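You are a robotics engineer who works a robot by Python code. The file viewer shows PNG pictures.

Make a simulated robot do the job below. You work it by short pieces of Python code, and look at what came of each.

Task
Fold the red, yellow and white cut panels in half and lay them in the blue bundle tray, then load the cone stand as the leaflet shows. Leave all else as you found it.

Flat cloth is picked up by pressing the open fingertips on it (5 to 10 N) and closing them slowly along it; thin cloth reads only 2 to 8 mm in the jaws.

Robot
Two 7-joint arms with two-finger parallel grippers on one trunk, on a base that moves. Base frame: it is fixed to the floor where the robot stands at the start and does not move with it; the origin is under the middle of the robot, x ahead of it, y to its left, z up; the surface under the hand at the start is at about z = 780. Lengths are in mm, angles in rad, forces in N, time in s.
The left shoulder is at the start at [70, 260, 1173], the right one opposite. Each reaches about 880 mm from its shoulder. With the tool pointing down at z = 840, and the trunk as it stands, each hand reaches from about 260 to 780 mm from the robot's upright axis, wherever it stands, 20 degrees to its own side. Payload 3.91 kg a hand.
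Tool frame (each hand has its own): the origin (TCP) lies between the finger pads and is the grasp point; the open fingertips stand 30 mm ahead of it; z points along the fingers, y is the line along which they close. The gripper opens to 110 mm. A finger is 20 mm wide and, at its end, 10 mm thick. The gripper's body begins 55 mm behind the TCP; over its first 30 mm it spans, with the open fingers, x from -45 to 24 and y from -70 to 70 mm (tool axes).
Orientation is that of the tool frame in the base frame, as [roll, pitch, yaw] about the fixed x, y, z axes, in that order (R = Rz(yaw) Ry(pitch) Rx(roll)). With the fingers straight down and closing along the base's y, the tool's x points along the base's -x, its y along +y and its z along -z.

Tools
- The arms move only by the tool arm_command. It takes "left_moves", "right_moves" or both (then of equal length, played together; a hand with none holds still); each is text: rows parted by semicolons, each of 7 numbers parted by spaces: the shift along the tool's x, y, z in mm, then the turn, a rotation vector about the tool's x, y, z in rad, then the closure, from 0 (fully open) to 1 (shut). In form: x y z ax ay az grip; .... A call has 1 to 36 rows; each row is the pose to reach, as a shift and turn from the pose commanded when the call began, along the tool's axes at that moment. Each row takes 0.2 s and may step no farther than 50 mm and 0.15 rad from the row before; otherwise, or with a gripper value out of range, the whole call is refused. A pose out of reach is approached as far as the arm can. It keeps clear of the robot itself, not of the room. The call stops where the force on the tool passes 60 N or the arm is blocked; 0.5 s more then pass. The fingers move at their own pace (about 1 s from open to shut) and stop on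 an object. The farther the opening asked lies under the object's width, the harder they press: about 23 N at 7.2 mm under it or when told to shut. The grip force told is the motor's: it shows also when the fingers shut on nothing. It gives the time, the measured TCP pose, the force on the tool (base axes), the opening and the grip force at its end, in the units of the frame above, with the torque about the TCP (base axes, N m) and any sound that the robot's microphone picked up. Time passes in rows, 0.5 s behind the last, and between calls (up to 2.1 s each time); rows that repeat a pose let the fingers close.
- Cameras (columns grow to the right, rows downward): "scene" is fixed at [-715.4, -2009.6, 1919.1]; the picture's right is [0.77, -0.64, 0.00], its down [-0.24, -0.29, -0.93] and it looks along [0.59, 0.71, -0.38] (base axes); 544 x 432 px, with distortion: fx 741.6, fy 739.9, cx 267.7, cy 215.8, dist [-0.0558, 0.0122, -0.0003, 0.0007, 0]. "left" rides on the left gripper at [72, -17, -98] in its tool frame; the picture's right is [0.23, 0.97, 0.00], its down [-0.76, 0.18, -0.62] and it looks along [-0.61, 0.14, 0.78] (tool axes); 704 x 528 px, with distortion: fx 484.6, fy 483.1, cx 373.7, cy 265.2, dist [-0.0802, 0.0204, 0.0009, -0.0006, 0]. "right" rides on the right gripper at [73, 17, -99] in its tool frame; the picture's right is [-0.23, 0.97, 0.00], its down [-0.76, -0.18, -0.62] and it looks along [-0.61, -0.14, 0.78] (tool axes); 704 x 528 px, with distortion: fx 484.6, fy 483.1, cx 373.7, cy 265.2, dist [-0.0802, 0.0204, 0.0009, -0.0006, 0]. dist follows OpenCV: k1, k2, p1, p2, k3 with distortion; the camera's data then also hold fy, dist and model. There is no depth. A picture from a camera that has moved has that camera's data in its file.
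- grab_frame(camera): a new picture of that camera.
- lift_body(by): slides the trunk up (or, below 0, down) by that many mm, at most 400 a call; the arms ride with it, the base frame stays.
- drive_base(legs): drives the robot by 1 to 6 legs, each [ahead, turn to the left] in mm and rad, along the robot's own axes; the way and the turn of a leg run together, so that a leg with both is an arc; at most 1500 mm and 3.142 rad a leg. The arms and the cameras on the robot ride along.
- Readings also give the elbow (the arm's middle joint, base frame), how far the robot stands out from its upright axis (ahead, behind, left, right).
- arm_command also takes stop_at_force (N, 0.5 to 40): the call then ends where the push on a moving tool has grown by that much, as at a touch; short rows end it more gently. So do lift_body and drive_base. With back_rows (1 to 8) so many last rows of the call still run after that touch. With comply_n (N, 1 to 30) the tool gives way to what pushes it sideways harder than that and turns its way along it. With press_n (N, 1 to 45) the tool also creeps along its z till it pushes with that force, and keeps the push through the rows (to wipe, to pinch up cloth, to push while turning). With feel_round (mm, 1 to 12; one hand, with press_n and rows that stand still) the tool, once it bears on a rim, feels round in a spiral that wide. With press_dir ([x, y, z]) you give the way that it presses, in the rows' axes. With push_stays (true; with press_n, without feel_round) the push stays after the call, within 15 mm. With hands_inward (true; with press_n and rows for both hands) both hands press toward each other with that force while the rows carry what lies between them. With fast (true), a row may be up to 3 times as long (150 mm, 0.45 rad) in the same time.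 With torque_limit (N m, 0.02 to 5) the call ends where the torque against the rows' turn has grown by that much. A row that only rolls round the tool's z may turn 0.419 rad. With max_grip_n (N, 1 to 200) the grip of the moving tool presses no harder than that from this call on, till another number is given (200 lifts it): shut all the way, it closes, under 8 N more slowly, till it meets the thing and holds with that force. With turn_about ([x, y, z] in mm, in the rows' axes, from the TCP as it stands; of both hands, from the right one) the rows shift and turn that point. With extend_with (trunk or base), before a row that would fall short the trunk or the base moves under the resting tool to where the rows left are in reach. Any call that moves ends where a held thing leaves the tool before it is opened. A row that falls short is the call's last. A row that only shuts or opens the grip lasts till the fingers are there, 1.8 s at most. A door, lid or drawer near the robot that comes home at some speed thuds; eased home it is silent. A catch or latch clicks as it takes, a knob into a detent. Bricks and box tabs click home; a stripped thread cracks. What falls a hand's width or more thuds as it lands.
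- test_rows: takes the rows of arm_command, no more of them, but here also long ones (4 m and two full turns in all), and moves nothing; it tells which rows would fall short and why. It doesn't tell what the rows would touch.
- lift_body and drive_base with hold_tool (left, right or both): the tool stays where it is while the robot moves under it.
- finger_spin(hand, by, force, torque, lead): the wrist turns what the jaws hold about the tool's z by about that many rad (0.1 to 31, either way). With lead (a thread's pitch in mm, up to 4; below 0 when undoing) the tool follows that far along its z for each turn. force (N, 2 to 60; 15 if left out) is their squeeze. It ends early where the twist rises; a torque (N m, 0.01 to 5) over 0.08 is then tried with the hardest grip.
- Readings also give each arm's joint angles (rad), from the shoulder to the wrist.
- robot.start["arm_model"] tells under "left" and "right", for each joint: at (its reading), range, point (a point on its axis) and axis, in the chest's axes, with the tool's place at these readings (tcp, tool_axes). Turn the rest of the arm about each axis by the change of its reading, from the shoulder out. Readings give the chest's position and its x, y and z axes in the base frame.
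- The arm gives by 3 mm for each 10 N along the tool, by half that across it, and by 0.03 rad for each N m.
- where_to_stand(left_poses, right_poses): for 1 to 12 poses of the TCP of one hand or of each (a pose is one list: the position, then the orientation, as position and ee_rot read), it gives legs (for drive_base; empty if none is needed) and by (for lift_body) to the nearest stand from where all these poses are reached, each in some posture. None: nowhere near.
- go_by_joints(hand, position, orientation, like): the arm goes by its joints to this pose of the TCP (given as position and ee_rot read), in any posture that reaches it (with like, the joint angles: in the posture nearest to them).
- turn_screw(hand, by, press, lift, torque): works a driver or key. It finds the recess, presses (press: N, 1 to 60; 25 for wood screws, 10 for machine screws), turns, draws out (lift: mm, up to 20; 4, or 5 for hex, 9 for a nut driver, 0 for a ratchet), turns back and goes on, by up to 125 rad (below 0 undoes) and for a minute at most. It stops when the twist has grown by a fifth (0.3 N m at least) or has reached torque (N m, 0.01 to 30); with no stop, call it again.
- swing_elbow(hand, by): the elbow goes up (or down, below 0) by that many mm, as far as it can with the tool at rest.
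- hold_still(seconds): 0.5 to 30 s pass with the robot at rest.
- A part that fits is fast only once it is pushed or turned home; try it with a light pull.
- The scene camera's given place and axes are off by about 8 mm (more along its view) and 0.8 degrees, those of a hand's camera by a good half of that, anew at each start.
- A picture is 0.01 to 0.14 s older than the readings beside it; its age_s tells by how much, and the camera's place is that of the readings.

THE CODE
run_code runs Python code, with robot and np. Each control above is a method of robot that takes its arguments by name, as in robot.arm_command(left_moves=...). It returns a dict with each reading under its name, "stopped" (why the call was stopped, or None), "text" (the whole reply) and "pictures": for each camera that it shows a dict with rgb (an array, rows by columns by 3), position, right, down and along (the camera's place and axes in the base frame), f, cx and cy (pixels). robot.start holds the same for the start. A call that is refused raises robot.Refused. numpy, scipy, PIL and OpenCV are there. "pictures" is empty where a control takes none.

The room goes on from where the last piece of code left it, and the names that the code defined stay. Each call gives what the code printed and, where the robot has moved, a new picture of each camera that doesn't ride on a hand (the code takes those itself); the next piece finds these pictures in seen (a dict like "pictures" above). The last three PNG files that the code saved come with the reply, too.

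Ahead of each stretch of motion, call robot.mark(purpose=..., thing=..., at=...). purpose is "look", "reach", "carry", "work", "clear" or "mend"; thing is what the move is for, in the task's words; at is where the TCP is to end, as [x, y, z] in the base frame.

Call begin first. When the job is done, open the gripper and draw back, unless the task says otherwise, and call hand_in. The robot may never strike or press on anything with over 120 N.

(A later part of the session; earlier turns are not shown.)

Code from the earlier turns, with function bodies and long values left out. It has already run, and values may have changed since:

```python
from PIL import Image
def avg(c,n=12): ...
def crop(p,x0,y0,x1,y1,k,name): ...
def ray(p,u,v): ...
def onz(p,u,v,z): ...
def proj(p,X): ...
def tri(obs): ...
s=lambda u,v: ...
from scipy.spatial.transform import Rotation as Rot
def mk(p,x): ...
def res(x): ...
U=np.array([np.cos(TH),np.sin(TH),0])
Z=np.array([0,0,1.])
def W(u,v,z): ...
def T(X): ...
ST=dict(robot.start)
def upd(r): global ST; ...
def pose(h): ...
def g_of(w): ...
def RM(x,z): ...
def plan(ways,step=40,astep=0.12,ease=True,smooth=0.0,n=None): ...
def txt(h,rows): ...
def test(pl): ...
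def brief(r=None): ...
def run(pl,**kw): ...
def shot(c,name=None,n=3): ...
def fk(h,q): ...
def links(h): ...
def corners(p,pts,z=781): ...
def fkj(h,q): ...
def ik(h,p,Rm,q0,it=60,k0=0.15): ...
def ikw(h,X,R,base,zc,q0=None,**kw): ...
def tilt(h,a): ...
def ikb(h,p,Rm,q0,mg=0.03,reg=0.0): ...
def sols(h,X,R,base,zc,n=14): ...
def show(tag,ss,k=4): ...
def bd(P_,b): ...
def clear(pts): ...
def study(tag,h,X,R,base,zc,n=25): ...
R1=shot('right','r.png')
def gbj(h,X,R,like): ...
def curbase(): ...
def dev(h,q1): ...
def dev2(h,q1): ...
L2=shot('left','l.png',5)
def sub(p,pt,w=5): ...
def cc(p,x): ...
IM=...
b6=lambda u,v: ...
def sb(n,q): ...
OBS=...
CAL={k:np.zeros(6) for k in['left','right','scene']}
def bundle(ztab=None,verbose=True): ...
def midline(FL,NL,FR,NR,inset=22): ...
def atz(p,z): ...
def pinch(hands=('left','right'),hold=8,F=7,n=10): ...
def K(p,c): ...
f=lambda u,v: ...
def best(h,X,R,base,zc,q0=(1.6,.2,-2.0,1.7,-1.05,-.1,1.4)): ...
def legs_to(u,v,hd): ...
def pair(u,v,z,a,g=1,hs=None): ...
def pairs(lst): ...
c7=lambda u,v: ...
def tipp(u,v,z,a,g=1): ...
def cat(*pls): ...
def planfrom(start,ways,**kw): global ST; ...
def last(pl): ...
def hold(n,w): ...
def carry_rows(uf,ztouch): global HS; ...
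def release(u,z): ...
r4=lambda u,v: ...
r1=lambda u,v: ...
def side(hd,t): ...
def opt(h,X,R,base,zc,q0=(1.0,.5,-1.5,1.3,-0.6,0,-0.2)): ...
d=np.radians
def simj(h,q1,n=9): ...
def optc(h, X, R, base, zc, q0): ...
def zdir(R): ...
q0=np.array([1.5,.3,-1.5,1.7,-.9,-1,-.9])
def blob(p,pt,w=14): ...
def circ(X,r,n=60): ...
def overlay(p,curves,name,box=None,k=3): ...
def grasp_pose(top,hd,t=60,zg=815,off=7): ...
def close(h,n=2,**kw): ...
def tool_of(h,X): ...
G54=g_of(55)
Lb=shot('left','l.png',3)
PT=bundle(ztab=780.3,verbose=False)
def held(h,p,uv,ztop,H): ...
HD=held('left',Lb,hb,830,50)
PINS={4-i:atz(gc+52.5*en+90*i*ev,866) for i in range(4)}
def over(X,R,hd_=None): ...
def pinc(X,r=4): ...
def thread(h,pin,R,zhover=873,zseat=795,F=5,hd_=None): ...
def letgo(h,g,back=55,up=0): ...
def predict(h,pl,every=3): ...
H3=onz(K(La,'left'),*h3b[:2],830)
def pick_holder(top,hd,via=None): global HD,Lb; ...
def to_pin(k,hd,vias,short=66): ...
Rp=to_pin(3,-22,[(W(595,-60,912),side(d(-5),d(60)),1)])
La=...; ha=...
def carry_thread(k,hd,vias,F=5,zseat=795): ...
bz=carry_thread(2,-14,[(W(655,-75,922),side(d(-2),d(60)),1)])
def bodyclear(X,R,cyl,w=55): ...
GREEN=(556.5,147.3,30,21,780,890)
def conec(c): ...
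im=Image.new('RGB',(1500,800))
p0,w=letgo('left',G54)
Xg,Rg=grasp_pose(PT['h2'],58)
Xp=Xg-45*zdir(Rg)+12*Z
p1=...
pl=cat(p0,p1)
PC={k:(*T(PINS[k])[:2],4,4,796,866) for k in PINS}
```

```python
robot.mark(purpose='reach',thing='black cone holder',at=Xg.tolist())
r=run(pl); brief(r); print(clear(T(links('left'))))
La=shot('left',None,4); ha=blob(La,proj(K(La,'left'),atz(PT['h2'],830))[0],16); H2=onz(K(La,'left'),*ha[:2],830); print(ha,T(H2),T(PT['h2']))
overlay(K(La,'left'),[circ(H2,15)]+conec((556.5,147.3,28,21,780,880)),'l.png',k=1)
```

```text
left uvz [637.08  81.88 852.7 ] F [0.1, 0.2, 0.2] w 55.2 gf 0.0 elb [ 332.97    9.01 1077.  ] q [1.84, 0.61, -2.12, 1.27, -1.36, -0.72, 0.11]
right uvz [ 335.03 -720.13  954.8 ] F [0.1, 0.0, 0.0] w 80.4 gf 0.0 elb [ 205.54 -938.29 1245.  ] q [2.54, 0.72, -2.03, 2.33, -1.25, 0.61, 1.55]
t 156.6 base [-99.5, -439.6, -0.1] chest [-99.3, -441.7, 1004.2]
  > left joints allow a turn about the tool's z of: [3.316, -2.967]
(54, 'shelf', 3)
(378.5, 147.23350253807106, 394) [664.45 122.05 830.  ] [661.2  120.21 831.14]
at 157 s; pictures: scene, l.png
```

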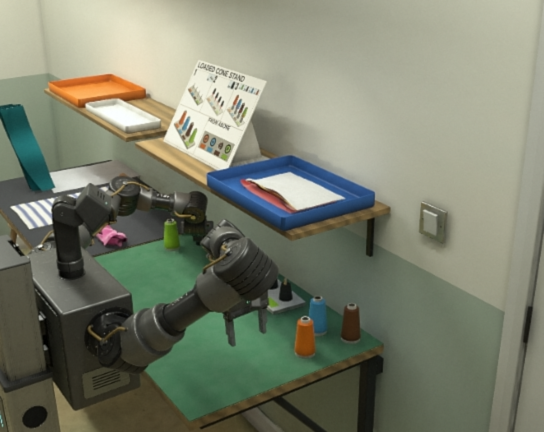

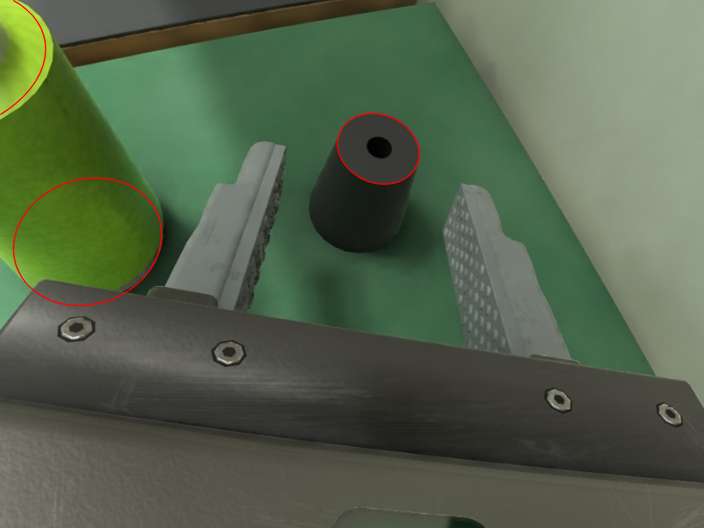

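```python
Xg,Rg=grasp_pose(H2,58); print(bodyclear(Xg,Rg,GREEN),bodyclear(Xg+40*Z,Rg,GREEN),bodyclear(W(655,25,915),side(d(36),d(60)),GREEN))
pick_holder(H2,58); brief()
bz=carry_thread(1,-5,[(W(660,25,915),side(d(34),d(60)),1),(W(665,-85,922),side(d(6),d(60)),1)],zseat=794.5)
Ld=shot('left','l.png',2); brief(); print(clear(T(links('left'))))
```

```text
13.1 16.8 85.9
grip 36.5 23.5 [0.4, 0.5, 1.1] None
(380.4605418138987, 201.11189634864547, 849) {'top': array([13.73, -0.55,  0.34]), 'bot': array([-29.49,  -0.28,  25.48]), 'uv': (380.4605418138987, 201.11189634864547)}
left uvz [660.86 116.75 818.3 ] F [0.4, 0.5, 1.1] w 36.5 gf 23.5 elb [ 338.05    8.56 1050.  ] q [1.76, 0.61, -2.15, 1.09, -1.15, -0.69, -0.08]
right uvz [ 335.05 -720.33  954.7 ] F [0.1, -0.1, -0.1] w 80.4 gf 0.0 elb [ 205.54 -938.29 1245.  ] q [2.54, 0.72, -2.03, 2.33, -1.25, 0.61, 1.55]
t 158.9 base [-99.5, -439.6, -0.1] chest [-99.4, -441.9, 1004.2]
predicted worst (-51, (-51, 'table', 2), array([664., -62., 921.]), array([ 322., -108.,  793.]), np.float64(0.5), 0)
every row is in reach
hover err [-1.59 -0.45  0.72] 0.3539099048214818
(380.5115207373272, 201.3582949308756, 868)
bottom at [ 687.71 -148.01  796.23] F [0.7, 1.0, 3.4] None
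left uvz [ 680.33 -147.69  834.5 ] F [0.7, 1.0, 3.4] w 36.5 gf 23.2 elb [ 308.88   45.63 1067.  ] q [1.84, 0.73, -2.13, 1.67, -0.39, -0.58, -0.93]
right uvz [ 334.66 -720.37  954.9 ] F [-0.1, -0.1, 0.1] w 80.4 gf 0.0 elb [ 205.54 -938.29 1245.  ] q [2.54, 0.72, -2.02, 2.33, -1.25, 0.61, 1.55]
t 166.1 base [-99.5, -439.6, -0.1] chest [-99.8, -441.9, 1003.8]
(78, 'table', 5)
at 166 s; pictures: scene, l.png
```

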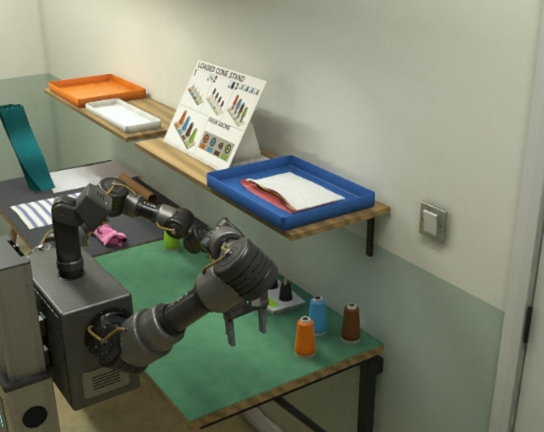

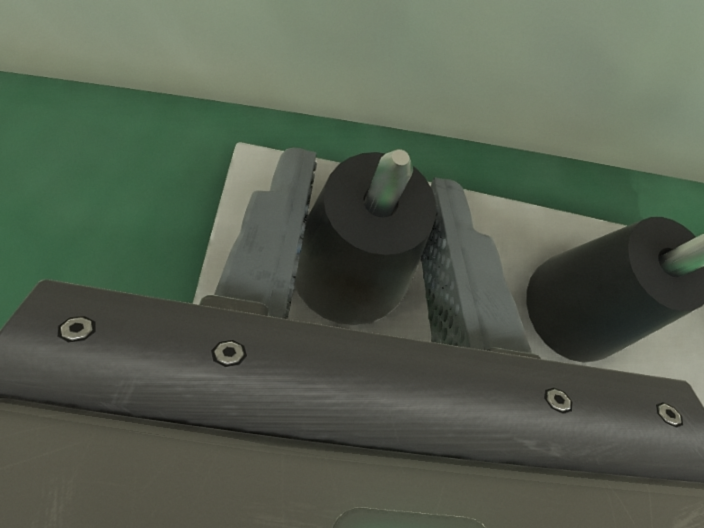

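```python
b,zc=curbase()
CN={k:T(PT[k])[:2] for k in['green','orange','blue','brown']}
def cone_on_table(k): return (*CN[k],29,21,780,890)
def cone_on(k): return (*T(PINS[k])[:2],29,21,796,906)
def holder_on(k): return [(*T(PINS[k])[:2],21,15,796,846),PC[k]]
def optn(h,X,R):
    return optc(h,X,R,b,zc,np.array([1.6,.4,-1.7,1.7,-.7,-.7,-.9]))
for t_ in[75]:
  for h,nm,top,hds in[('left','green',PT['green'],[0,15]),('left','orange',PT['orange'],[-40,-55]),('left','blue',PT['blue'],[-25,-35,-45]),('right','orange',PT['orange'],[15,30]),('right','blue',PT['blue'],[15,30]),('right','brown',PT['brown'],[0,15])]:
    for hd in hds:
        X,R=grasp_pose(top,hd,t_,856,6)
        print(h,nm,hd,*optn(h,X,R),'| pre',*optn(h,X-60*zdir(R),R)[2:],'| up',*optn(h,X+90*Z,R)[2:],[bodyclear(X,R,cone_on_table(k),68) for k in CN if k!=nm and k!='green'])
  for h,k,hds in[('left',4,[-20,-30]),('left',1,[-5,-15]),('left',2,[-10,-20]),('left',3,[-15]),('right',3,[5,12,20]),('right',2,[12,20,28]),('right',4,[10])]:
    for hd in hds:
        X,R=grasp_pose(PINS[k],hd,t_,872,6)
        print(h,k,hd,*optn(h,X+80*Z,R),'| seat',*optn(h,X,R)[2:],[(bodyclear(X,R,cone_on(j),64),min(bodyclear(X,R,c,64) for c in holder_on(j))) for j in(k-1,k+1) if j in PINS])
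```

```text
left green 0 0 [ 1.71  1.49 -2.02  1.73  0.05 -0.23 -1.55] 0.54 [ 72. 186. 999.] (69, 'table', 5) | pre 0.61 [  18.  190. 1024.] (84, 'table', 5) | up 0.71 [  61.  188. 1011.] (135, 'shelf', 5) [731.2, 673.4, 770.2]
left green 15 0 [ 1.78  1.44 -2.11  1.84  0.05 -0.63 -1.45] 0.46 [  91.  183. 1004.] (69, 'table', 5) | pre 0.46 [  37.  190. 1004.] (84, 'table', 5) | up 0.62 [  80.  185. 1020.] (133, 'shelf', 5) [704.8, 653.1, 749.8]
left orange -40 0 [ 1.32 -0.08 -1.54  1.53 -0.15 -0.93 -1.64] 0.32 [ 380. -248.  913.] (69, 'table', 5) | pre 0.41 [ 385. -213.  917.] (73, 'table', 3) | up 0.3 [ 389. -255.  973.] (98, 'shelf', 4) [50.0, 83.7]
left orange -55 0 [ 1.3  -0.   -1.47  1.51 -0.22 -0.58 -1.73] 0.4 [ 382. -219.  907.] (63, 'table', 3) | pre 0.53 [ 382. -169.  904.] (60, 'table', 2) | up 0.39 [ 394. -221.  984.] (93, 'shelf', 4) [46.4, 77.5]
left blue -25 0 [ 1.38 -0.03 -1.57  1.37 -0.16 -0.96 -1.52] 0.37 [ 387. -228.  934.] (69, 'table', 5) | pre 0.46 [ 390. -194.  936.] (84, 'table', 5) | up 0.36 [ 393. -232.  978.] (88, 'shelf', 3) [14.5, 37.0]
left blue -35 0 [ 1.33  0.04 -1.48  1.38 -0.16 -0.75 -1.67] 0.44 [ 386. -204.  917.] (69, 'table', 5) | pre 0.55 [ 384. -159.  915.] (71, 'table', 2) | up 0.43 [ 396. -205. 1004.] (85, 'shelf', 4) [28.2, 44.4]
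left blue -45 0 [ 1.39  0.08 -1.56  1.36 -0.16 -0.5  -1.62] 0.48 [ 390. -187.  937.] (69, 'table', 5) | pre 0.63 [ 387. -132.  942.] (84, 'table', 5) | up 0.48 [ 395. -187.  982.] (92, 'shelf', 4) [41.5, 50.7]
right orange 15 0 [ 0.79  0.91 -0.84  2.26 -0.37 -1.   -1.72] 0.25 [ 217. -992.  842.] (68, 'table', 5) | pre 0.06 [  194. -1024.   880.] (84, 'table', 5) | up 0.21 [  261. -1003.  1005.] (124, 'shelf', 3) [64.5, 93.5]
right orange 30 0 [ 1.17  1.1  -1.37  2.18 -0.13 -0.58 -1.69] 0.33 [  209. -1032.   933.] (68, 'table', 5) | pre 0.18 [  150. -1051.   900.] (84, 'table', 5) | up 0.29 [  223. -1028.   959.] (134, 'shelf', 5) [74.2, 83.5]
right blue 15 0 [ 1.18  0.7  -1.3   1.9  -0.19 -0.95 -1.67] 0.61 [ 312. -928.  895.] (68, 'table', 5) | pre 0.39 [ 315. -948. 1031.] (84, 'table', 5) | up 0.59 [ 332. -924.  975.] (81, 'shelf', 4) [0.0, 28.6]
right blue 30 0 [ 1.11  0.75 -1.14  1.84 -0.31 -0.57 -1.75] 0.67 [ 292. -946.  884.] (68, 'table', 5) | pre 0.47 [ 256. -979.  878.] (84, 'table', 5) | up 0.64 [ 311. -950.  957.] (95, 'shelf', 4) [0.0, 27.1]
right brown 0 0 [ 1.2   0.72 -1.29  1.73 -0.15 -1.02 -1.65] 0.78 [ 310. -934.  903.] (68, 'table', 5) | pre 0.55 [ 297. -961.  939.] (84, 'table', 5) | up 0.76 [ 327. -933.  987.] (78, 'shelf', 4) [0.0, 0.0]
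right brown 15 0 [ 1.16  0.79 -1.2   1.7  -0.23 -0.65 -1.72] 0.81 [ 290. -957.  901.] (68, 'table', 5) | pre 0.59 [ 256. -991.  905.] (84, 'table', 5) | up 0.78 [ 302. -964. 1016.] (98, 'shelf', 3) [0.0, 16.0]
left 4 -20 0 [ 1.63  0.39 -1.53  1.71 -0.56 -0.89 -1.13] 0.79 [ 376.  -71. 1026.] (67, 'shelf', 4) | seat 0.79 [377. -72. 999.] (85, 'table', 5) [(13.3, 30.2)]
left 4 -30 0 [ 1.51  0.45 -1.38  1.69 -0.48 -0.69 -1.4 ] 0.82 [368. -48. 988.] (81, 'shelf', 4) | seat 0.83 [367. -47. 980.] (85, 'table', 5) [(0.0, 18.6)]
left 1 -5 0 [ 1.44  0.86 -1.27  1.76 -0.54 -0.78 -1.37] 0.76 [283.  80. 978.] (80, 'shelf', 4) | seat 0.77 [270.  76. 907.] (63, 'table', 2) [(16.8, 31.4)]
left 1 -15 0 [ 1.42  0.91 -1.24  1.71 -0.49 -0.53 -1.49] 0.8 [269.  92. 974.] (84, 'shelf', 3) | seat 0.82 [260.  91. 925.] (81, 'table', 3) [(20.8, 32.6)]
left 2 -10 0 [ 1.64  0.73 -1.56  1.8  -0.51 -0.82 -1.18] 0.72 [ 317.   42. 1025.] (70, 'shelf', 4) | seat 0.73 [303.  39. 905.] (61, 'table', 3) [(15.8, 30.5), (18.5, 33.2)]
left 2 -20 0 [ 1.59  0.79 -1.52  1.77 -0.4  -0.58 -1.36] 0.75 [ 302.   60. 1012.] (79, 'shelf', 4) | seat 0.77 [299.  60. 959.] (85, 'table', 5) [(13.3, 30.2), (19.8, 30.9)]
left 3 -15 0 [ 1.44  0.55 -1.25  1.77 -0.63 -0.92 -1.32] 0.74 [351. -13. 970.] (77, 'shelf', 3) | seat 0.75 [350.  -9. 991.] (85, 'table', 5) [(14.9, 30.2), (20.8, 32.6)]
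right 3 5 0 [ 1.49 -0.12 -1.31  1.24 -0.6  -1.28 -1.27] 0.28 [ 391. -630.  982.] (77, 'shelf', 3) | seat 0.3 [ 388. -636.  946.] (84, 'table', 5) [(20.5, 32.5), (14.7, 30.2)]
right 3 12 0 [ 1.58 -0.07 -1.42  1.29 -0.67 -1.1  -1.11] 0.34 [ 396. -651. 1010.] (65, 'shelf', 3) | seat 0.36 [ 394. -658.  958.] (84, 'table', 5) [(18.8, 30.2), (11.0, 30.1)]
right 3 20 0 [ 1.5   0.01 -1.35  1.36 -0.51 -1.01 -1.37] 0.41 [ 398. -680.  984.] (81, 'shelf', 4) | seat 0.43 [ 395. -685.  947.] (84, 'table', 5) [(17.4, 29.2), (0.8, 18.7)]
right 2 12 0 [ 1.52 -0.33 -1.37  0.92 -0.37 -1.05 -1.46] 0.08 [ 368. -557.  992.] (87, 'shelf', 4) | seat 0.08 [ 364. -558.  946.] (84, 'table', 5) [(18.8, 30.2), (11.0, 30.1)]
right 2 20 0 [ 1.53 -0.25 -1.39  1.   -0.39 -0.92 -1.46] 0.15 [ 378. -584.  994.] (85, 'shelf', 3) | seat 0.16 [ 374. -585.  944.] (84, 'table', 5) [(17.4, 29.2), (0.8, 18.7)]
right 2 28 0 [ 1.54 -0.19 -1.42  1.05 -0.39 -0.76 -1.46] 0.21 [ 386. -606.  998.] (84, 'shelf', 3) | seat 0.22 [ 381. -607.  944.] (84, 'table', 5) [(16.8, 30.0), (0.0, 6.9)]
right 4 10 0 [ 1.67  0.13 -1.53  1.54 -0.89 -1.08 -0.76] 0.53 [ 398. -724. 1044.] (47, 'shelf', 4) | seat 0.59 [ 393. -746.  941.] (84, 'table', 5) [(19.4, 30.7)]
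at 166 s; pictures: none, as the robot has not moved
```

```python
G70=g_of(72); T75=d(75)
p0,w=letgo('left',G54)
Xg,Rg=grasp_pose(PT['green'],8,75,856,6); Xp=Xg-62*zdir(Rg)
p1=planfrom(last(p0),{'left':[w,(W(530,-20,880),side(d(0),d(68)),G70),(W(480,90,876),side(d(6),T75),G70),(Xp-8*zdir(Rg),Rg,G70),(Xp,Rg,G70)]},step=36,smooth=0.9)
pl=cat(p0,p1); t=test(pl)
print([bodyclear(p,R,cone_on_table('green'),110*(1-g)) for p,R,g in pl['left']])
if 'fall short' not in t['text'] and min(bodyclear(p,R,cone_on_table('green'),110*(1-g)) for p,R,g in pl['left'])>10:
    robot.mark(purpose='reach',thing='green thread cone',at=Xg.tolist())
    r=run(pl); brief(r); print(clear(T(links('left'))))
    La=shot('left',None,4)
    overlay(K(La,'left'),conec((*CN['green'],28,21,780,880))+[circ(atz(PT['green'],890),12.5)],'l.png',k=1)
```

```text
every row is in reach
[190.5, 190.5, 190.2, 187.0, 173.5, 151.5, 131.5, 113.9, 95.0, 69.7, 42.9, 26.3, 24.8, 28.7, 27.7]
left uvz [491.32 139.38 870.5 ] F [-0.1, 0.2, 0.3] w 71.3 gf 0.1 elb [ 15.59 189.79 990.  ] q [1.82, 1.65, -2.05, 1.99, -0.03, -0.47, -1.56]
right uvz [ 335.   -719.83  954.8 ] F [0.1, -0.2, 0.0] w 80.4 gf 0.1 elb [ 205.54 -938.29 1245.  ] q [2.54, 0.72, -2.02, 2.33, -1.25, 0.61, 1.55]
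t 169.9 base [-99.5, -439.6, -0.1] chest [-99.2, -441.7, 1004.2]
  > left joints allow a turn about the tool's z of: [1.396, -4.538]
(82, 'table', 5)
at 170 s; pictures: scene, l.png
```

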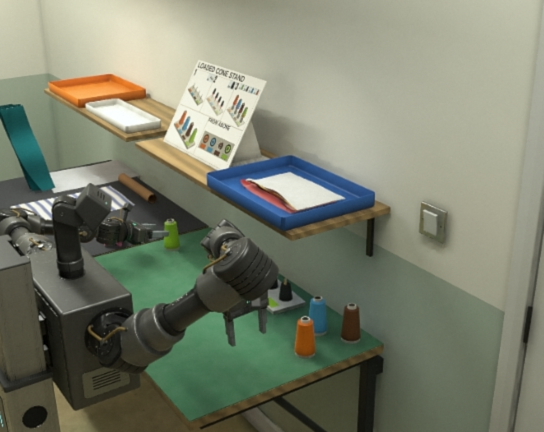

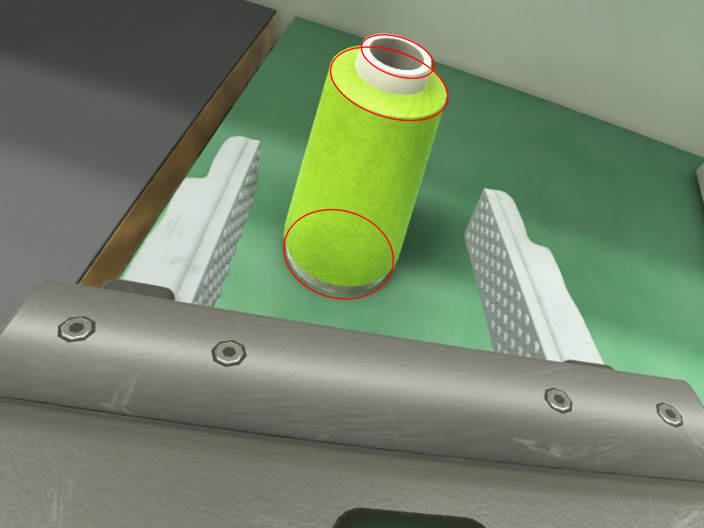

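```python
def pick_cone(h,top,hd,name):
    global HD,Lb
    Xg,Rg=grasp_pose(top,hd,75,856,6); robot.mark(purpose='reach',thing=name+' thread cone',at=Xg.tolist())
    if np.linalg.norm(pose(h)[0]-Xg)>3:
        r=run(plan({h:[(Xg,Rg,G70)]},step=25))
        if r['stopped']: brief(r); raise SystemExit
    r=close(h); print('grip',r[h+'_gripper_width'],r[h+'_gripper_force'],r[h+'_contact_force'],r['stopped'])
    bot=tool_of(h,atz(top,780)); bot[1]=0; tp=tool_of(h,atz(top,890)); tp[1]=0
    HD=dict(top=tp,bot=bot); print(HD); Lb=shot(h,None,3)
def held_curves(h):
    p,R=pose(h); a=p+R.apply(HD['bot']); t_=p+R.apply(HD['top']); e=(t_-a)/110
    return [circ(a,27),circ(a+100*e,21),circ(t_,12.5)]
def carry_cone(h,k,hd,vias,name,lift=70):
    R=side(d(hd),T75); p0,R0_=pose(h); pin=PINS[k]
    robot.mark(purpose='carry',thing=name+' thread cone',at=over(atz(pin,796),R).tolist())
    pl=plan({h:[(p0+lift*Z,R0_,1)]+vias+[(over(atz(pin,886),R)-14*atz(zdir(R),0),R,1),(over(atz(pin,876),R),R,1)]},step=38,smooth=0.8)
    t=test(pl); print(len(pl[h]))
    if 'fall short' in t['text']: raise SystemExit
    r=run(pl); brief(r); print(clear(T(links(h))))
    p,Rm=pose(h); print('hover err',T(p+Rm.apply(HD['bot'])-atz(pin,876)),np.degrees((Rm.inv()*R).magnitude()))
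    return R
pick_cone('left',PT['green'],8,'green')
overlay(K(Lb,'left'),held_curves('left'),'r.png',k=1)
Rp=carry_cone('left',4,-24,[(W(575,40,950),side(d(2),T75),1),(W(605,-280,962),side(d(-18),T75),1)],'green')
Lc=shot('left',None,3); overlay(K(Lc,'left'),held_curves('left')+pinc(PINS[3]),'l.png',k=1)
```

```text
grip 46.6 22.6 [-0.1, 0.5, 0.7] None
{'top': array([32.57,  0.  , -2.41]), 'bot': array([-73.77,   0.  ,  25.74])}
every row is in reach
19
left uvz [ 659.36 -414.82  953.  ] F [-0.4, 0.2, -0.9] w 46.6 gf 22.9 elb [ 368.    -72.68 1091.  ] q [1.84, 0.38, -1.87, 1.71, -0.37, -0.74, -0.99]
right uvz [ 334.91 -719.94  954.8 ] F [-0.2, -0.2, -0.1] w 80.4 gf 0.0 elb [ 205.54 -938.29 1245.  ] q [2.54, 0.72, -2.02, 2.33, -1.25, 0.61, 1.55]
t 176.6 base [-99.5, -439.6, -0.1] chest [-99.4, -441.9, 1003.9]
  > left joints allow a turn about the tool's z of: [2.443, -5.411]
(42, 'shelf', 3)
hover err [ 1.04 -0.07 -0.94] 0.2312302026392316
at 177 s; pictures: scene, r.png, l.png
```

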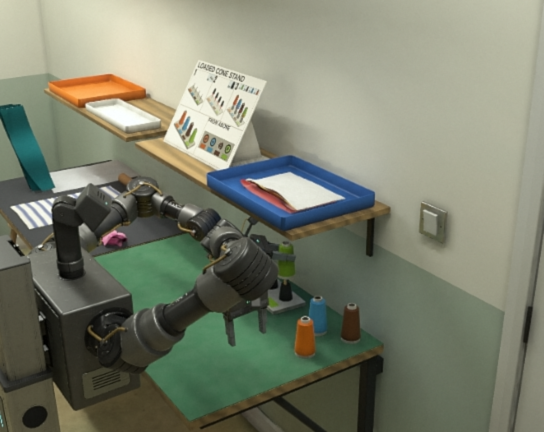

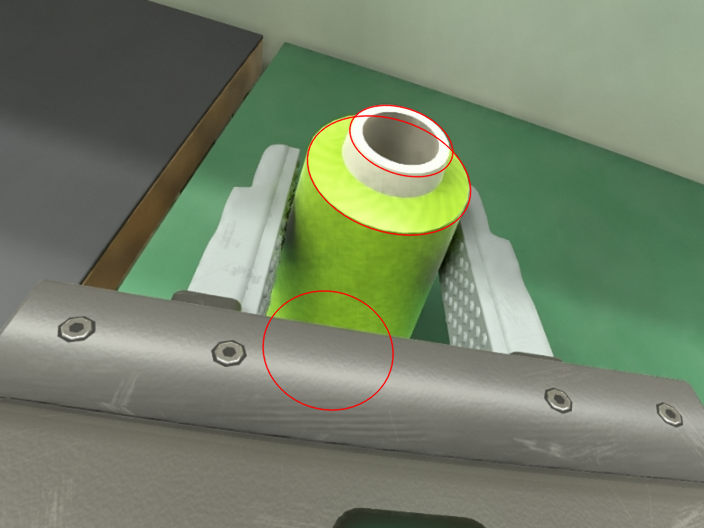

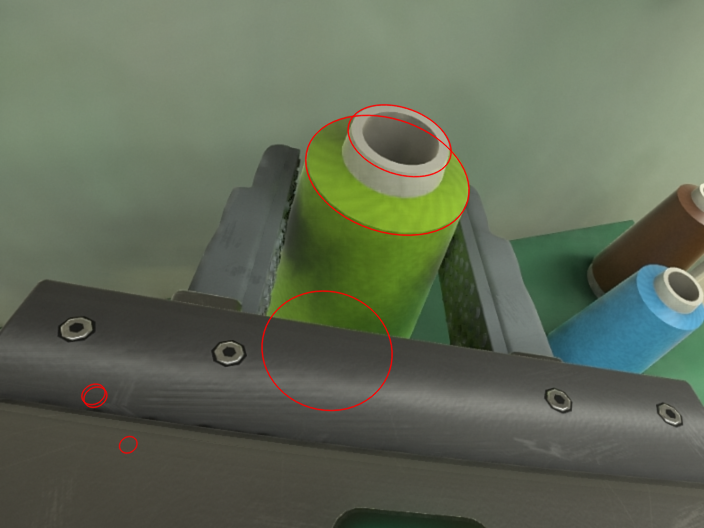

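```python
def seat(h,k,R,F=6,zseat=793.5):
    r=run(plan({h:[(over(atz(PINS[k],zseat),R),R,1)]},step=10,ease=False),stop_at_force=F)
    p,Rm=pose(h); bt=T(p+Rm.apply(HD['bot'])); print('bottom at',bt,'F',r[h+'_contact_force'],r['stopped'],[l for l in r['text'].split('\n') if 'sound' in l.lower() or 'click' in l.lower()]); return bt[2]
bz=seat('left',4,Rp); brief()
Lc=shot('left',None,3); overlay(K(Lc,'left'),held_curves('left')+pinc(PINS[3]),'l.png',k=1); crop(avg('scene',5),210,220,370,370,6,'b.png')
```

```text
bottom at [ 663.32 -417.72  795.78] F [0.7, 0.6, 1.8] None []
left uvz [ 658.1  -415.25  873.7 ] F [0.7, 0.6, 1.8] w 46.6 gf 22.2 elb [ 377.49  -76.68 1043.  ] q [1.71, 0.37, -1.99, 1.7, -0.1, -0.81, -1.15]
right uvz [ 334.82 -720.05  954.8 ] F [-0.2, -0.3, -0.2] w 80.4 gf 0.1 elb [ 205.54 -938.29 1245.  ] q [2.54, 0.72, -2.02, 2.33, -1.25, 0.61, 1.55]
t 180.2 base [-99.5, -439.6, -0.1] chest [-99.5, -441.9, 1004.2]
at 180 s; pictures: scene, l.png, b.png
```

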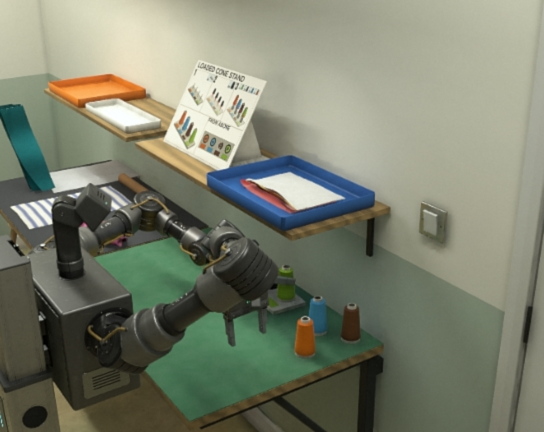

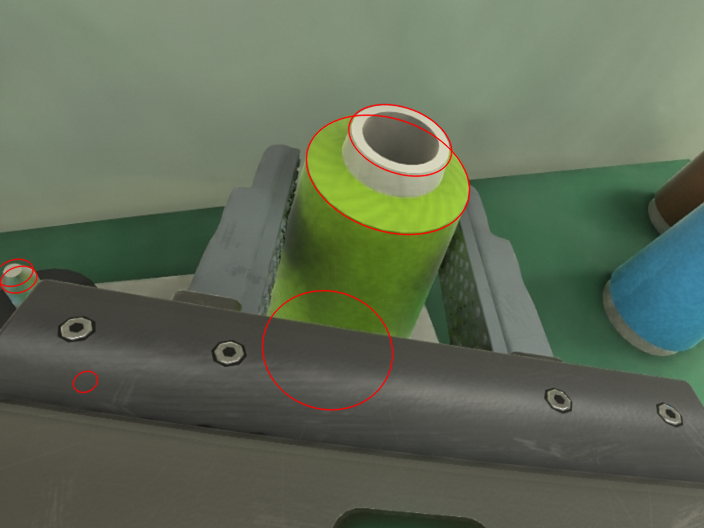

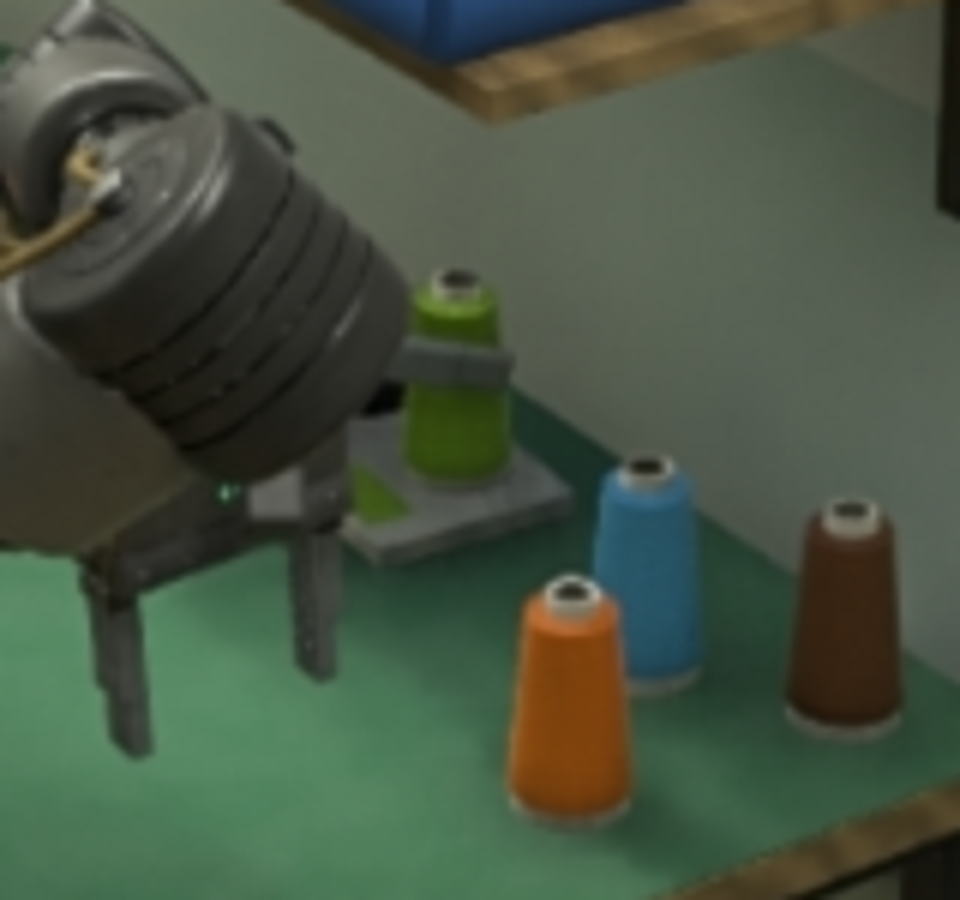

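```python
b,zc=curbase()
for X,hd in[(W(440,-820,890),35),(W(450,-830,900),40),(W(460,-820,900),45)]:
    R=side(d(hd),T75); o_=optc('right',X,R,b,zc,np.array([1.6,1.0,-1.7,2.2,-.3,-.6,-1.3])); print(o_,bodyclear(X,R,cone_on_table('orange'),80))
XW,RW=W(450,-830,900),side(d(40),T75)
qW,e_,pts=ikb('right',Rot.from_euler('z',b[2]).inv().apply(XW-np.array([b[0],b[1],zc])),(Rot.from_euler('z',b[2]).inv()*RW).as_matrix(),np.array([1.7,1.4,-1.8,2.25,-.3,-.4,-1.3]),mg=0.15); print(qW,e_); simj('right',qW)
```

```text
(0, array([ 0.46,  1.66, -0.75,  2.27,  0.02, -0.06, -1.68]), np.float64(0.24), array([   39., -1088.,  1025.]), (151, 'table', 5)) 113.5
(0, array([ 0.5 ,  1.64, -0.72,  2.18, -0.06,  0.11, -1.67]), np.float64(0.33), array([   41., -1088.,  1021.]), (171, 'table', 5)) 117.2
(0, array([ 0.65,  1.56, -0.78,  2.12, -0.18,  0.2 , -1.7 ]), np.float64(0.4), array([   56., -1088.,   998.]), (170, 'table', 5)) 107.3
[ 1.65  1.62 -1.79  2.18 -0.16  0.11 -1.69] 5.040209851011772e-06
   0.0 elb [ 205. -938. 1245.] j5 [ 277. -719. 1206.] tcp [ 334. -720.  955.] [ 0.05 -0.   -1.  ] (83, 'tray', 5)
   0.125 elb [ 212. -970. 1204.] j5 [ 297. -752. 1182.] tcp [ 347. -698.  933.] [ 0.04  0.22 -0.98] (82, 'tray', 5)
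   0.25 elb [ 210. -999. 1161.] j5 [ 311. -787. 1154.] tcp [ 360. -681.  920.] [ 0.05  0.42 -0.91] (85, 'shelf', 4)
   0.375 elb [  199. -1024.  1121.] j5 [ 319. -823. 1122.] tcp [ 376. -674.  913.] [ 0.1   0.59 -0.8 ] (102, 'shelf', 5)
   0.5 elb [  179. -1045.  1083.] j5 [ 320. -858. 1089.] tcp [ 394. -678.  910.] [ 0.18  0.71 -0.68] (128, 'shelf', 4)
   0.625 elb [  152. -1063.  1051.] j5 [ 313. -893. 1055.] tcp [ 413. -696.  908.] [ 0.3   0.78 -0.55] (161, 'shelf', 5)
   0.75 elb [  118. -1076.  1025.] j5 [ 298. -927. 1023.] tcp [ 431. -728.  906.] [ 0.44  0.78 -0.43] (154, 'table', 5)
   0.875 elb [   79. -1085.  1007.] j5 [ 276. -959.  994.] tcp [ 445. -773.  903.] [ 0.6   0.73 -0.34] (156, 'table', 5)
   1.0 elb [   37. -1089.   999.] j5 [ 247. -989.  970.] tcp [ 450. -830.  900.] [ 0.74  0.62 -0.26] (171, 'table', 5)
(81, 98, 0)
at 180 s; pictures: none, as the robot has not moved
```

```python
G64=g_of(64)
p0,w=letgo('left',G64,back=68)
Xg,Rg=grasp_pose(PT['orange'],-52,75,856,6); Xp=Xg-62*zdir(Rg)
p1=planfrom(last(p0),{'left':[w,(W(535,-450,890),side(d(-36),T75),G70),(Xp-45*zdir(Rg)-8*Z,Rg,G70),(Xp,Rg,G70)]},step=36,smooth=0.9)
pl=cat(p0,p1); t=test(pl)
def pathclear(h,pl,obs): return [min(bodyclear(p,R,c,110*(1-g)) for c in obs) for p,R,g in pl[h]]
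cl=pathclear('left',pl,[cone_on_table('orange'),cone_on_table('blue')]+holder_on(3)); print(cl, pathclear('left',pl,[cone_on(4)]))
if 'fall short' not in t['text'] and min(cl)>10:
    robot.mark(purpose='reach',thing='orange thread cone',at=Xg.tolist())
    r=run(pl); brief(r); print(clear(T(links('left'))))
    La=shot('left',None,4)
    overlay(K(La,'left'),conec((*CN['orange'],28,21,780,880))+[circ(atz(PT[k],890),12.5) for k in['orange','blue','brown']],'l.png',k=1)
```

```text
every row is in reach
[27.6, 27.6, 30.6, 36.3, 50.2, 77.2, 108.7, 121.0, 106.8, 85.1, 70.7, 56.8, 39.2, 27.7] [7.5, 7.5, 7.5, 11.9, 21.6, 29.2, 44.0, 67.0, 94.1, 121.9, 144.7, 155.7, 160.0, 159.6]
left uvz [ 504.23 -627.61  870.9 ] F [-0.2, 0.6, 0.3] w 70.6 gf 0.1 elb [ 395.31 -194.44 1034.  ] q [1.67, 0.06, -1.94, 1.78, -0.02, -0.76, -1.27]
right uvz [ 334.91 -719.94  954.8 ] F [0.0, -0.2, 0.0] w 80.4 gf 0.2 elb [ 205.54 -938.29 1246.  ] q [2.53, 0.72, -2.03, 2.33, -1.25, 0.61, 1.56]
t 183.9 base [-99.5, -439.6, -0.1] chest [-99.4, -441.8, 1005.4]
  > left joints allow a turn about the tool's z of: [2.269, -4.189]
(76, 'shelf', 2)
at 184 s; pictures: scene, l.png
```

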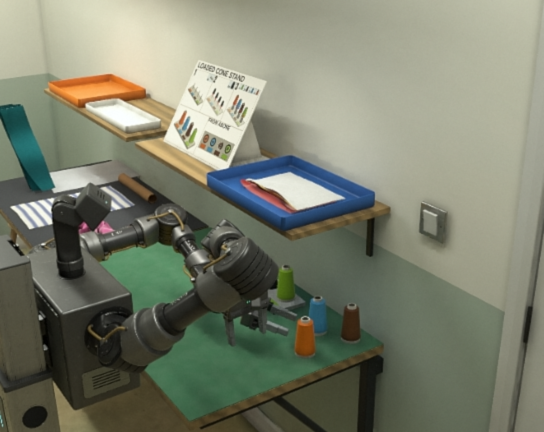

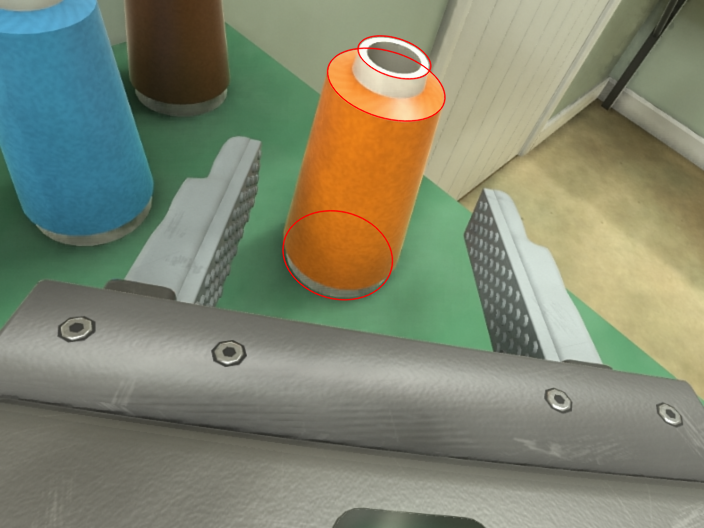

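```python
pick_cone('left',PT['orange'],-52,'orange')
Rp=carry_cone('left',1,-10,[(W(545,-510,900),side(d(-42),T75),1),(W(565,-330,920),side(d(-26),T75),1),(W(615,-200,960),side(d(-14),T75),1)],'orange',lift=35)
Lc=shot('left',None,2); overlay(K(Lc,'left'),held_curves('left'),'r.png',k=1)
dd=np.abs(Lc['rgb'][100:200,340:460].astype(float).mean(2)/Lc['rgb'][100:200,340:460].mean()-Lb['rgb'][100:200,340:460].astype(float).mean(2)/Lb['rgb'][100:200,340:460].mean()).mean(); print(dd)
if not ST['stopped'] and ST['left_gripper_width']>40:
    bz=seat('left',1,Rp); brief()
    Lc=shot('left',None,3); overlay(K(Lc,'left'),held_curves('left')+pinc(PINS[2]),'l.png',k=1)
```

```text
grip 46.8 23.4 [0.2, 0.8, 0.8] None
{'top': array([32.51,  0.  , -3.02]), 'bot': array([-73.79,   0.  ,  25.23])}
every row is in reach
18
left uvz [ 684.07 -146.98  953.5 ] F [-0.1, 0.2, -1.1] w 46.8 gf 23.1 elb [ 274.06   79.06 1081.  ] q [1.9, 0.85, -2.01, 1.74, -0.23, -0.58, -1.16]
right uvz [ 335.09 -719.72  954.8 ] F [0.0, -0.3, 0.0] w 80.4 gf 0.1 elb [ 205.54 -938.29 1245.  ] q [2.54, 0.72, -2.02, 2.33, -1.25, 0.61, 1.56]
t 190.5 base [-99.5, -439.6, -0.1] chest [-99.2, -441.7, 1004.9]
  > left joints allow a turn about the tool's z of: [2.094, -6.283]
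(67, 'shelf', 3)
hover err [ 2.13 -0.08 -0.32] 0.2663090399910978
0.1470059836252744
bottom at [ 686.89 -148.47  796.12] F [1.2, -0.3, 4.6] None []
left uvz [ 681.31 -147.48  873.9 ] F [1.2, -0.3, 4.6] w 46.8 gf 22.7 elb [ 284.21   78.25 1037.  ] q [1.75, 0.84, -2.09, 1.73, 0.03, -0.63, -1.3]
right uvz [ 334.76 -720.36  954.7 ] F [0.1, -0.4, -0.2] w 80.4 gf 0.1 elb [ 204.54 -938.4  1244.  ] q [2.54, 0.72, -2.02, 2.33, -1.25, 0.61, 1.55]
t 194.4 base [-99.5, -439.6, -0.1] chest [-99.6, -442.2, 1003.2]
at 194 s; pictures: scene, r.png, l.png
```

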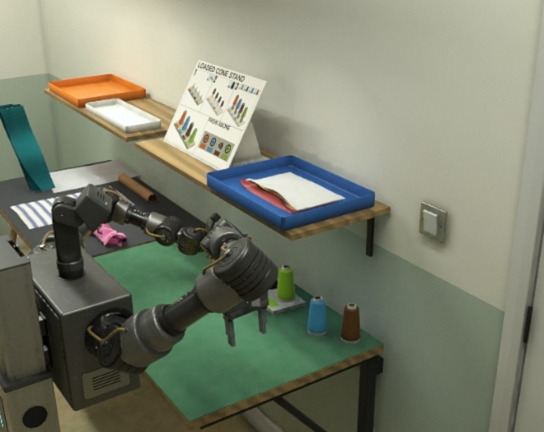

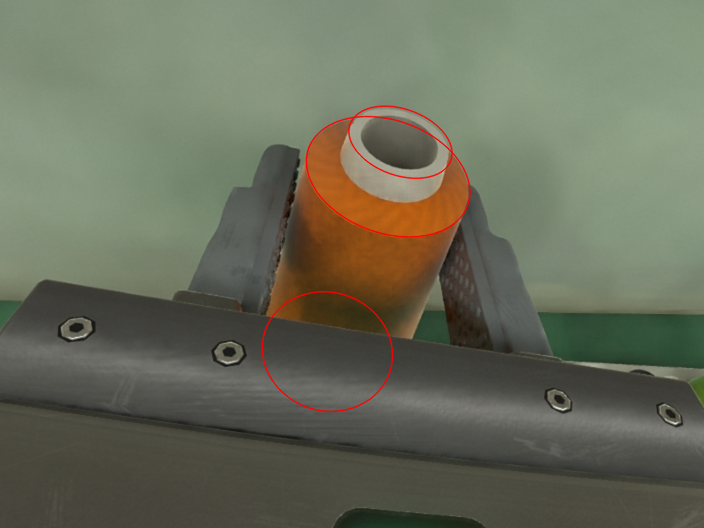

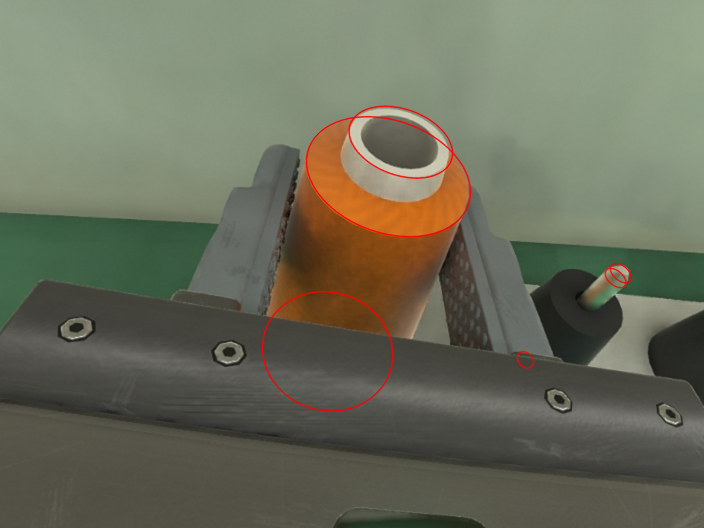

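```python
p0,w=letgo('left',G64,back=68)
XL,RLp=W(500,-30,925),side(d(-25),T75)
p1=planfrom(last(p0),{'left':[w,(XL,RLp,G70)]},step=36,smooth=0.9)
pl=cat(p0,p1); t=test(pl); print(pathclear('left',pl,[cone_on(1)]+holder_on(2)))
if 'fall short' not in t['text']:
    robot.mark(purpose='clear',thing='orange thread cone',at=XL.tolist())
    r=run(pl); brief(r)
    La=shot('left','l.png',3)
b,zc=curbase()
Xg,Rg=grasp_pose(PT['blue'],22,75,856,6); Xp=Xg-70*zdir(Rg)
Rb=Rot.from_euler('z',b[2]); o=np.array([b[0],b[1],zc])
qW,e_,pts=ikb('right',Rb.inv().apply(Xp-o),(Rb.inv()*Rg).as_matrix(),np.array([1.45,.9,-1.65,2.1,-.2,-.8,-1.45]),mg=0.15); print(qW,e_); simj('right',qW)
qs=np.array(ST['right_joint angles']); out=[]
for a in np.linspace(0,1,15):
    pts,Rm,_=fkj('right',qs*(1-a)+qW*a); out.append(min(bodyclear(Rb.apply(pts[-1])+o,Rb*Rot.from_matrix(Rm),c,80) for c in[cone_on_table('blue'),cone_on_table('brown'),cone_on(4)]))
print(out)
```

```text
every row is in reach
[7.6, 7.6, 7.6, 14.0, 34.1, 60.7, 91.1, 123.9, 152.7, 168.2]
left uvz [498.91 -31.4  923.1 ] F [0.2, 0.2, 0.1] w 70.8 gf 0.1 elb [  58.99  188.47 1007.  ] q [2.0, 1.53, -2.06, 2.12, -0.2, -0.15, -1.55]
right uvz [ 334.83 -720.15  954.7 ] F [-0.1, -0.3, 0.1] w 80.4 gf 0.1 elb [ 204.54 -938.4  1244.  ] q [2.54, 0.72, -2.02, 2.33, -1.25, 0.61, 1.55]
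t 198.0 base [-99.5, -439.6, -0.1] chest [-99.4, -441.9, 1002.4]
  > left joints allow a turn about the tool's z of: [1.396, -4.538]
[ 1.44  0.9  -1.63  2.13 -0.14 -0.86 -1.5 ] 2.7698609470322736e-10
   0.0 elb [ 204. -938. 1244.] j5 [ 278. -719. 1206.] tcp [ 335. -720.  955.] [ 0.05 -0.   -1.  ] (83, 'tray', 5)
   0.125 elb [ 232. -944. 1214.] j5 [ 302. -723. 1181.] tcp [ 369. -677.  931.] [ 0.14  0.17 -0.98] (77, 'tray', 4)
   0.25 elb [ 254. -950. 1182.] j5 [ 324. -728. 1153.] tcp [ 400. -635.  915.] [ 0.22  0.35 -0.91] (76, 'tray', 4)
   0.375 elb [ 272. -955. 1147.] j5 [ 343. -734. 1122.] tcp [ 430. -599.  907.] [ 0.31  0.5  -0.81] (74, 'tray', 4)
   0.5 elb [ 284. -961. 1111.] j5 [ 358. -740. 1089.] tcp [ 460. -574.  906.] [ 0.41  0.61 -0.67] (75, 'shelf', 3)
   0.625 elb [ 291. -967. 1074.] j5 [ 370. -748. 1054.] tcp [ 491. -564.  906.] [ 0.53  0.66 -0.53] (89, 'shelf', 3)
   0.75 elb [ 292. -973. 1037.] j5 [ 378. -756. 1018.] tcp [ 523. -571.  904.] [ 0.66  0.63 -0.4 ] (114, 'shelf', 3)
   0.875 elb [ 289. -979. 1001.] j5 [ 382. -765.  980.] tcp [ 552. -594.  895.] [ 0.79  0.53 -0.31] (112, 'table', 5)
   1.0 elb [ 281. -984.  967.] j5 [ 382. -774.  942.] tcp [ 574. -633.  876.] [ 0.9   0.36 -0.26] (87, 'table', 5)
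(96, 105, 0)
[256.9, 226.8, 199.5, 181.4, 172.0, 168.6, 162.6, 135.9, 109.8, 85.3, 61.5, 39.2, 22.6, 20.5, 36.2]
at 198 s; pictures: scene, l.png
```

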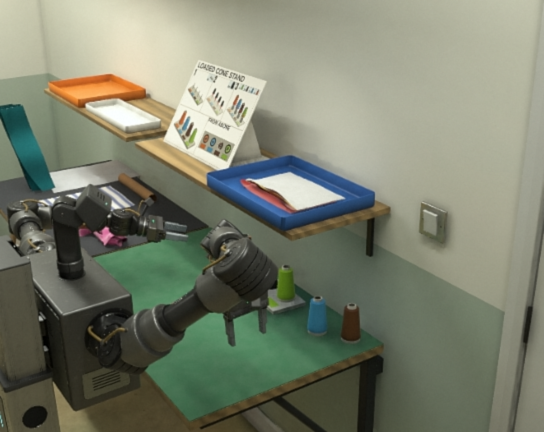

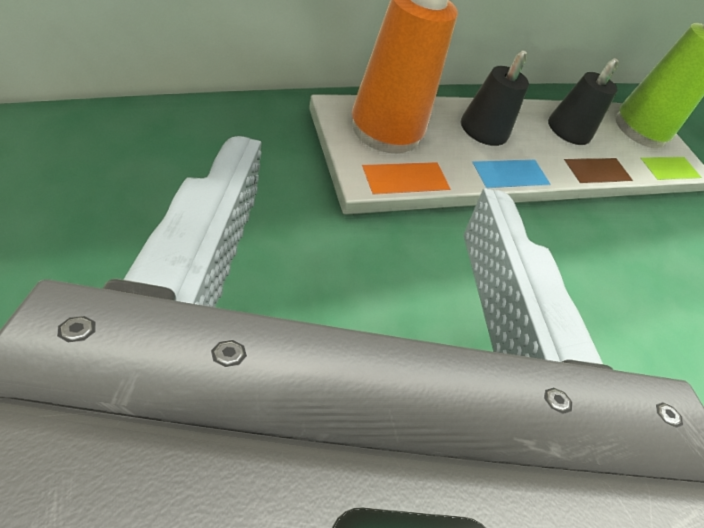

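```python
Xp=Xg-100*zdir(Rg)-6*Z
qW,e_,pts=ikb('right',Rb.inv().apply(Xp-o),(Rb.inv()*Rg).as_matrix(),np.array([1.5,1.0,-1.68,2.2,-.2,-.8,-1.45]),mg=0.15); print(qW,e_,dev('right',qW))
out=[]
for a in np.linspace(0,1,15):
    pts,Rm,_=fkj('right',qs*(1-a)+qW*a); out.append(min(bodyclear(Rb.apply(pts[-1])+o,Rb*Rot.from_matrix(Rm),c,80) for c in[cone_on_table('blue'),cone_on_table('brown'),cone_on(4)]))
print(out)
robot.mark(purpose='reach',thing='blue thread cone',at=Xg.tolist())
r=gbj('right',Xp,Rg,qW); brief(r)
Ra_=shot('right',None,4)
overlay(K(Ra_,'right'),conec((*CN['blue'],28,21,780,880))+[circ(atz(PT[k],890),12.5) for k in['blue','brown']]+conec((*CN['brown'],28,21,780,880)),'r.png',k=1)
```

```text
[ 1.46  0.96 -1.67  2.23 -0.1  -0.9  -1.5 ] 6.471496150837295e-08 (95, 104, 0)
[256.9, 228.3, 202.6, 186.1, 178.0, 175.4, 172.4, 147.5, 123.0, 100.0, 78.4, 59.2, 47.0, 47.0, 59.6]
left uvz [499.21 -31.37 922.9 ] F [0.2, 0.3, 0.0] w 70.8 gf 0.1 elb [  59.1   187.48 1008.  ] q [2.0, 1.53, -2.06, 2.12, -0.2, -0.15, -1.55]
right uvz [ 546.89 -644.4   877.2 ] F [1.2, -1.9, 1.3] w 80.4 gf 0.0 elb [ 264.47 -999.28  974.  ] q [1.46, 0.96, -1.67, 2.23, -0.1, -0.9, -1.51]
t 201.7 base [-99.5, -439.6, -0.1] chest [-99.3, -441.8, 1003.7]
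at 202 s; pictures: scene, r.png
```

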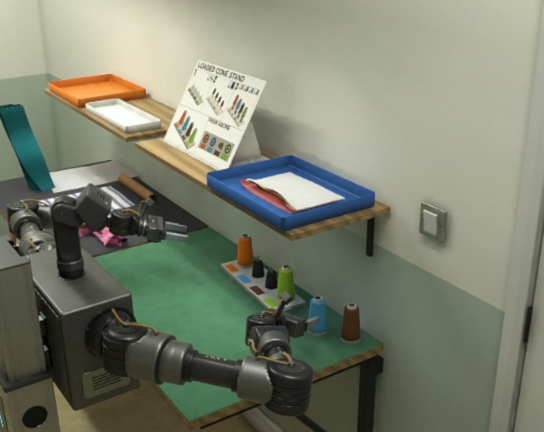

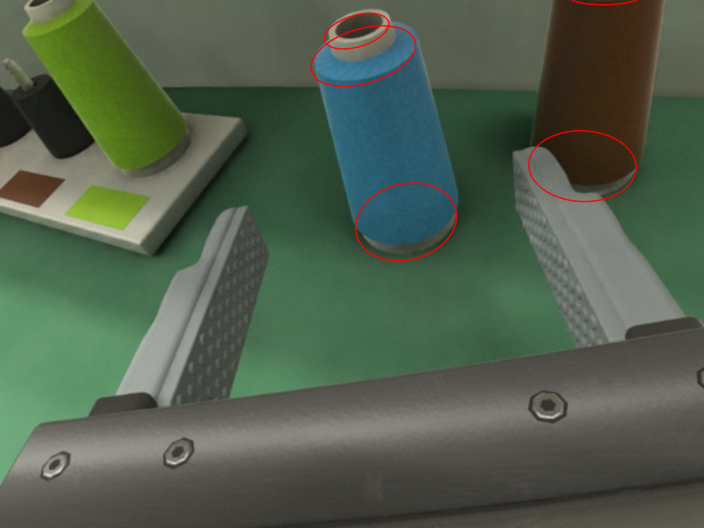

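```python
IM['Ra']=('right',Ra_)
print([(proj(K(Ra_,'right'),PT[k])[0],sub(Ra_,q)) for k,q in dict(gA=(122,229),gB=(149,197),gC=(65,213),gD=(95,184)).items()])
for k,q in dict(gA=(122,229),gB=(149,197),gC=(65,213),gD=(95,184)).items(): OBS[k].append(sb('Ra',q))
OBS['blue'].append(('Ra',358,26))
PT=bundle(ztab=780.3,verbose=False); print({k:(v[:3],np.degrees(v[3:])) for k,v in CAL.items()},[T(PT[k]) for k in['blue','brown','gA']])
CN={k:T(PT[k])[:2] for k in['green','orange','blue','brown']}
overlay(K(Ra_,'right'),conec((*CN['blue'],27,21,780,880))+[circ(atz(PT[k],890),12.5) for k in['blue','brown']]+conec((*CN['brown'],27,21,780,880))+conec((*T(PINS[4])[:2],27,21,796,896)),'r.png',k=2)
# dry check of the carry
Xg,Rg=grasp_pose(PT['blue'],22,75,856,6); HDt=dict(bot=np.array([-73.8,0,25.4]))
for hd in[22,26]:
    R=side(d(hd),T75); pl=plan({'right':[(Xg,Rg,1),(Xg+75*Z-15*U,Rg,1),(W(590,-470,990),side(d(22),T75),1),(W(630,-310,975),R,1),(over(atz(PINS[2],876),R,HDt),R,1),(over(atz(PINS[2],796),R,HDt),R,1)]},step=38,smooth=.8); test(pl)
    print(pathclear('right',pl,[cone_on(4),cone_on(1)]+holder_on(3)))
```

```text
[(array([119.63, 233.18]), (122.04792022705078, 229.74790954589844)), (array([146.71, 200.24]), (149.0090789794922, 196.6807403564453)), (array([ 62.26, 217.47]), (64.04230499267578, 213.92404174804688)), (array([ 89.3 , 187.73]), (90.91461944580078, 184.5579833984375))]
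{'left': (array([ -0.04,   1.84, -13.68]), array([-0.33,  0.53,  0.03])), 'right': (array([-2.62, -1.56, -3.46]), array([ 0.26,  0.07, -0.28])), 'scene': (array([-0.7 , -0.14,  0.06]), array([-0.46,  0.06,  0.65]))} [array([ 642.48, -606.21,  890.76]), array([ 695.67, -692.77,  890.64]), array([ 595.53, -440.69,  796.33])]
every row is in reach
[166.8, 153.5, 147.2, 147.0, 147.0, 132.0, 105.4, 85.0, 76.0, 70.0, 62.2, 62.5, 70.1, 59.1, 56.7, 64.6, 38.5, 22.3, 15.3]
every row is in reach
[166.8, 153.6, 147.2, 147.0, 147.0, 132.1, 105.5, 85.0, 76.0, 70.0, 62.2, 62.9, 66.7, 54.1, 51.7, 60.1, 34.4, 18.4, 9.3]
at 202 s; pictures: scene, r.png
```

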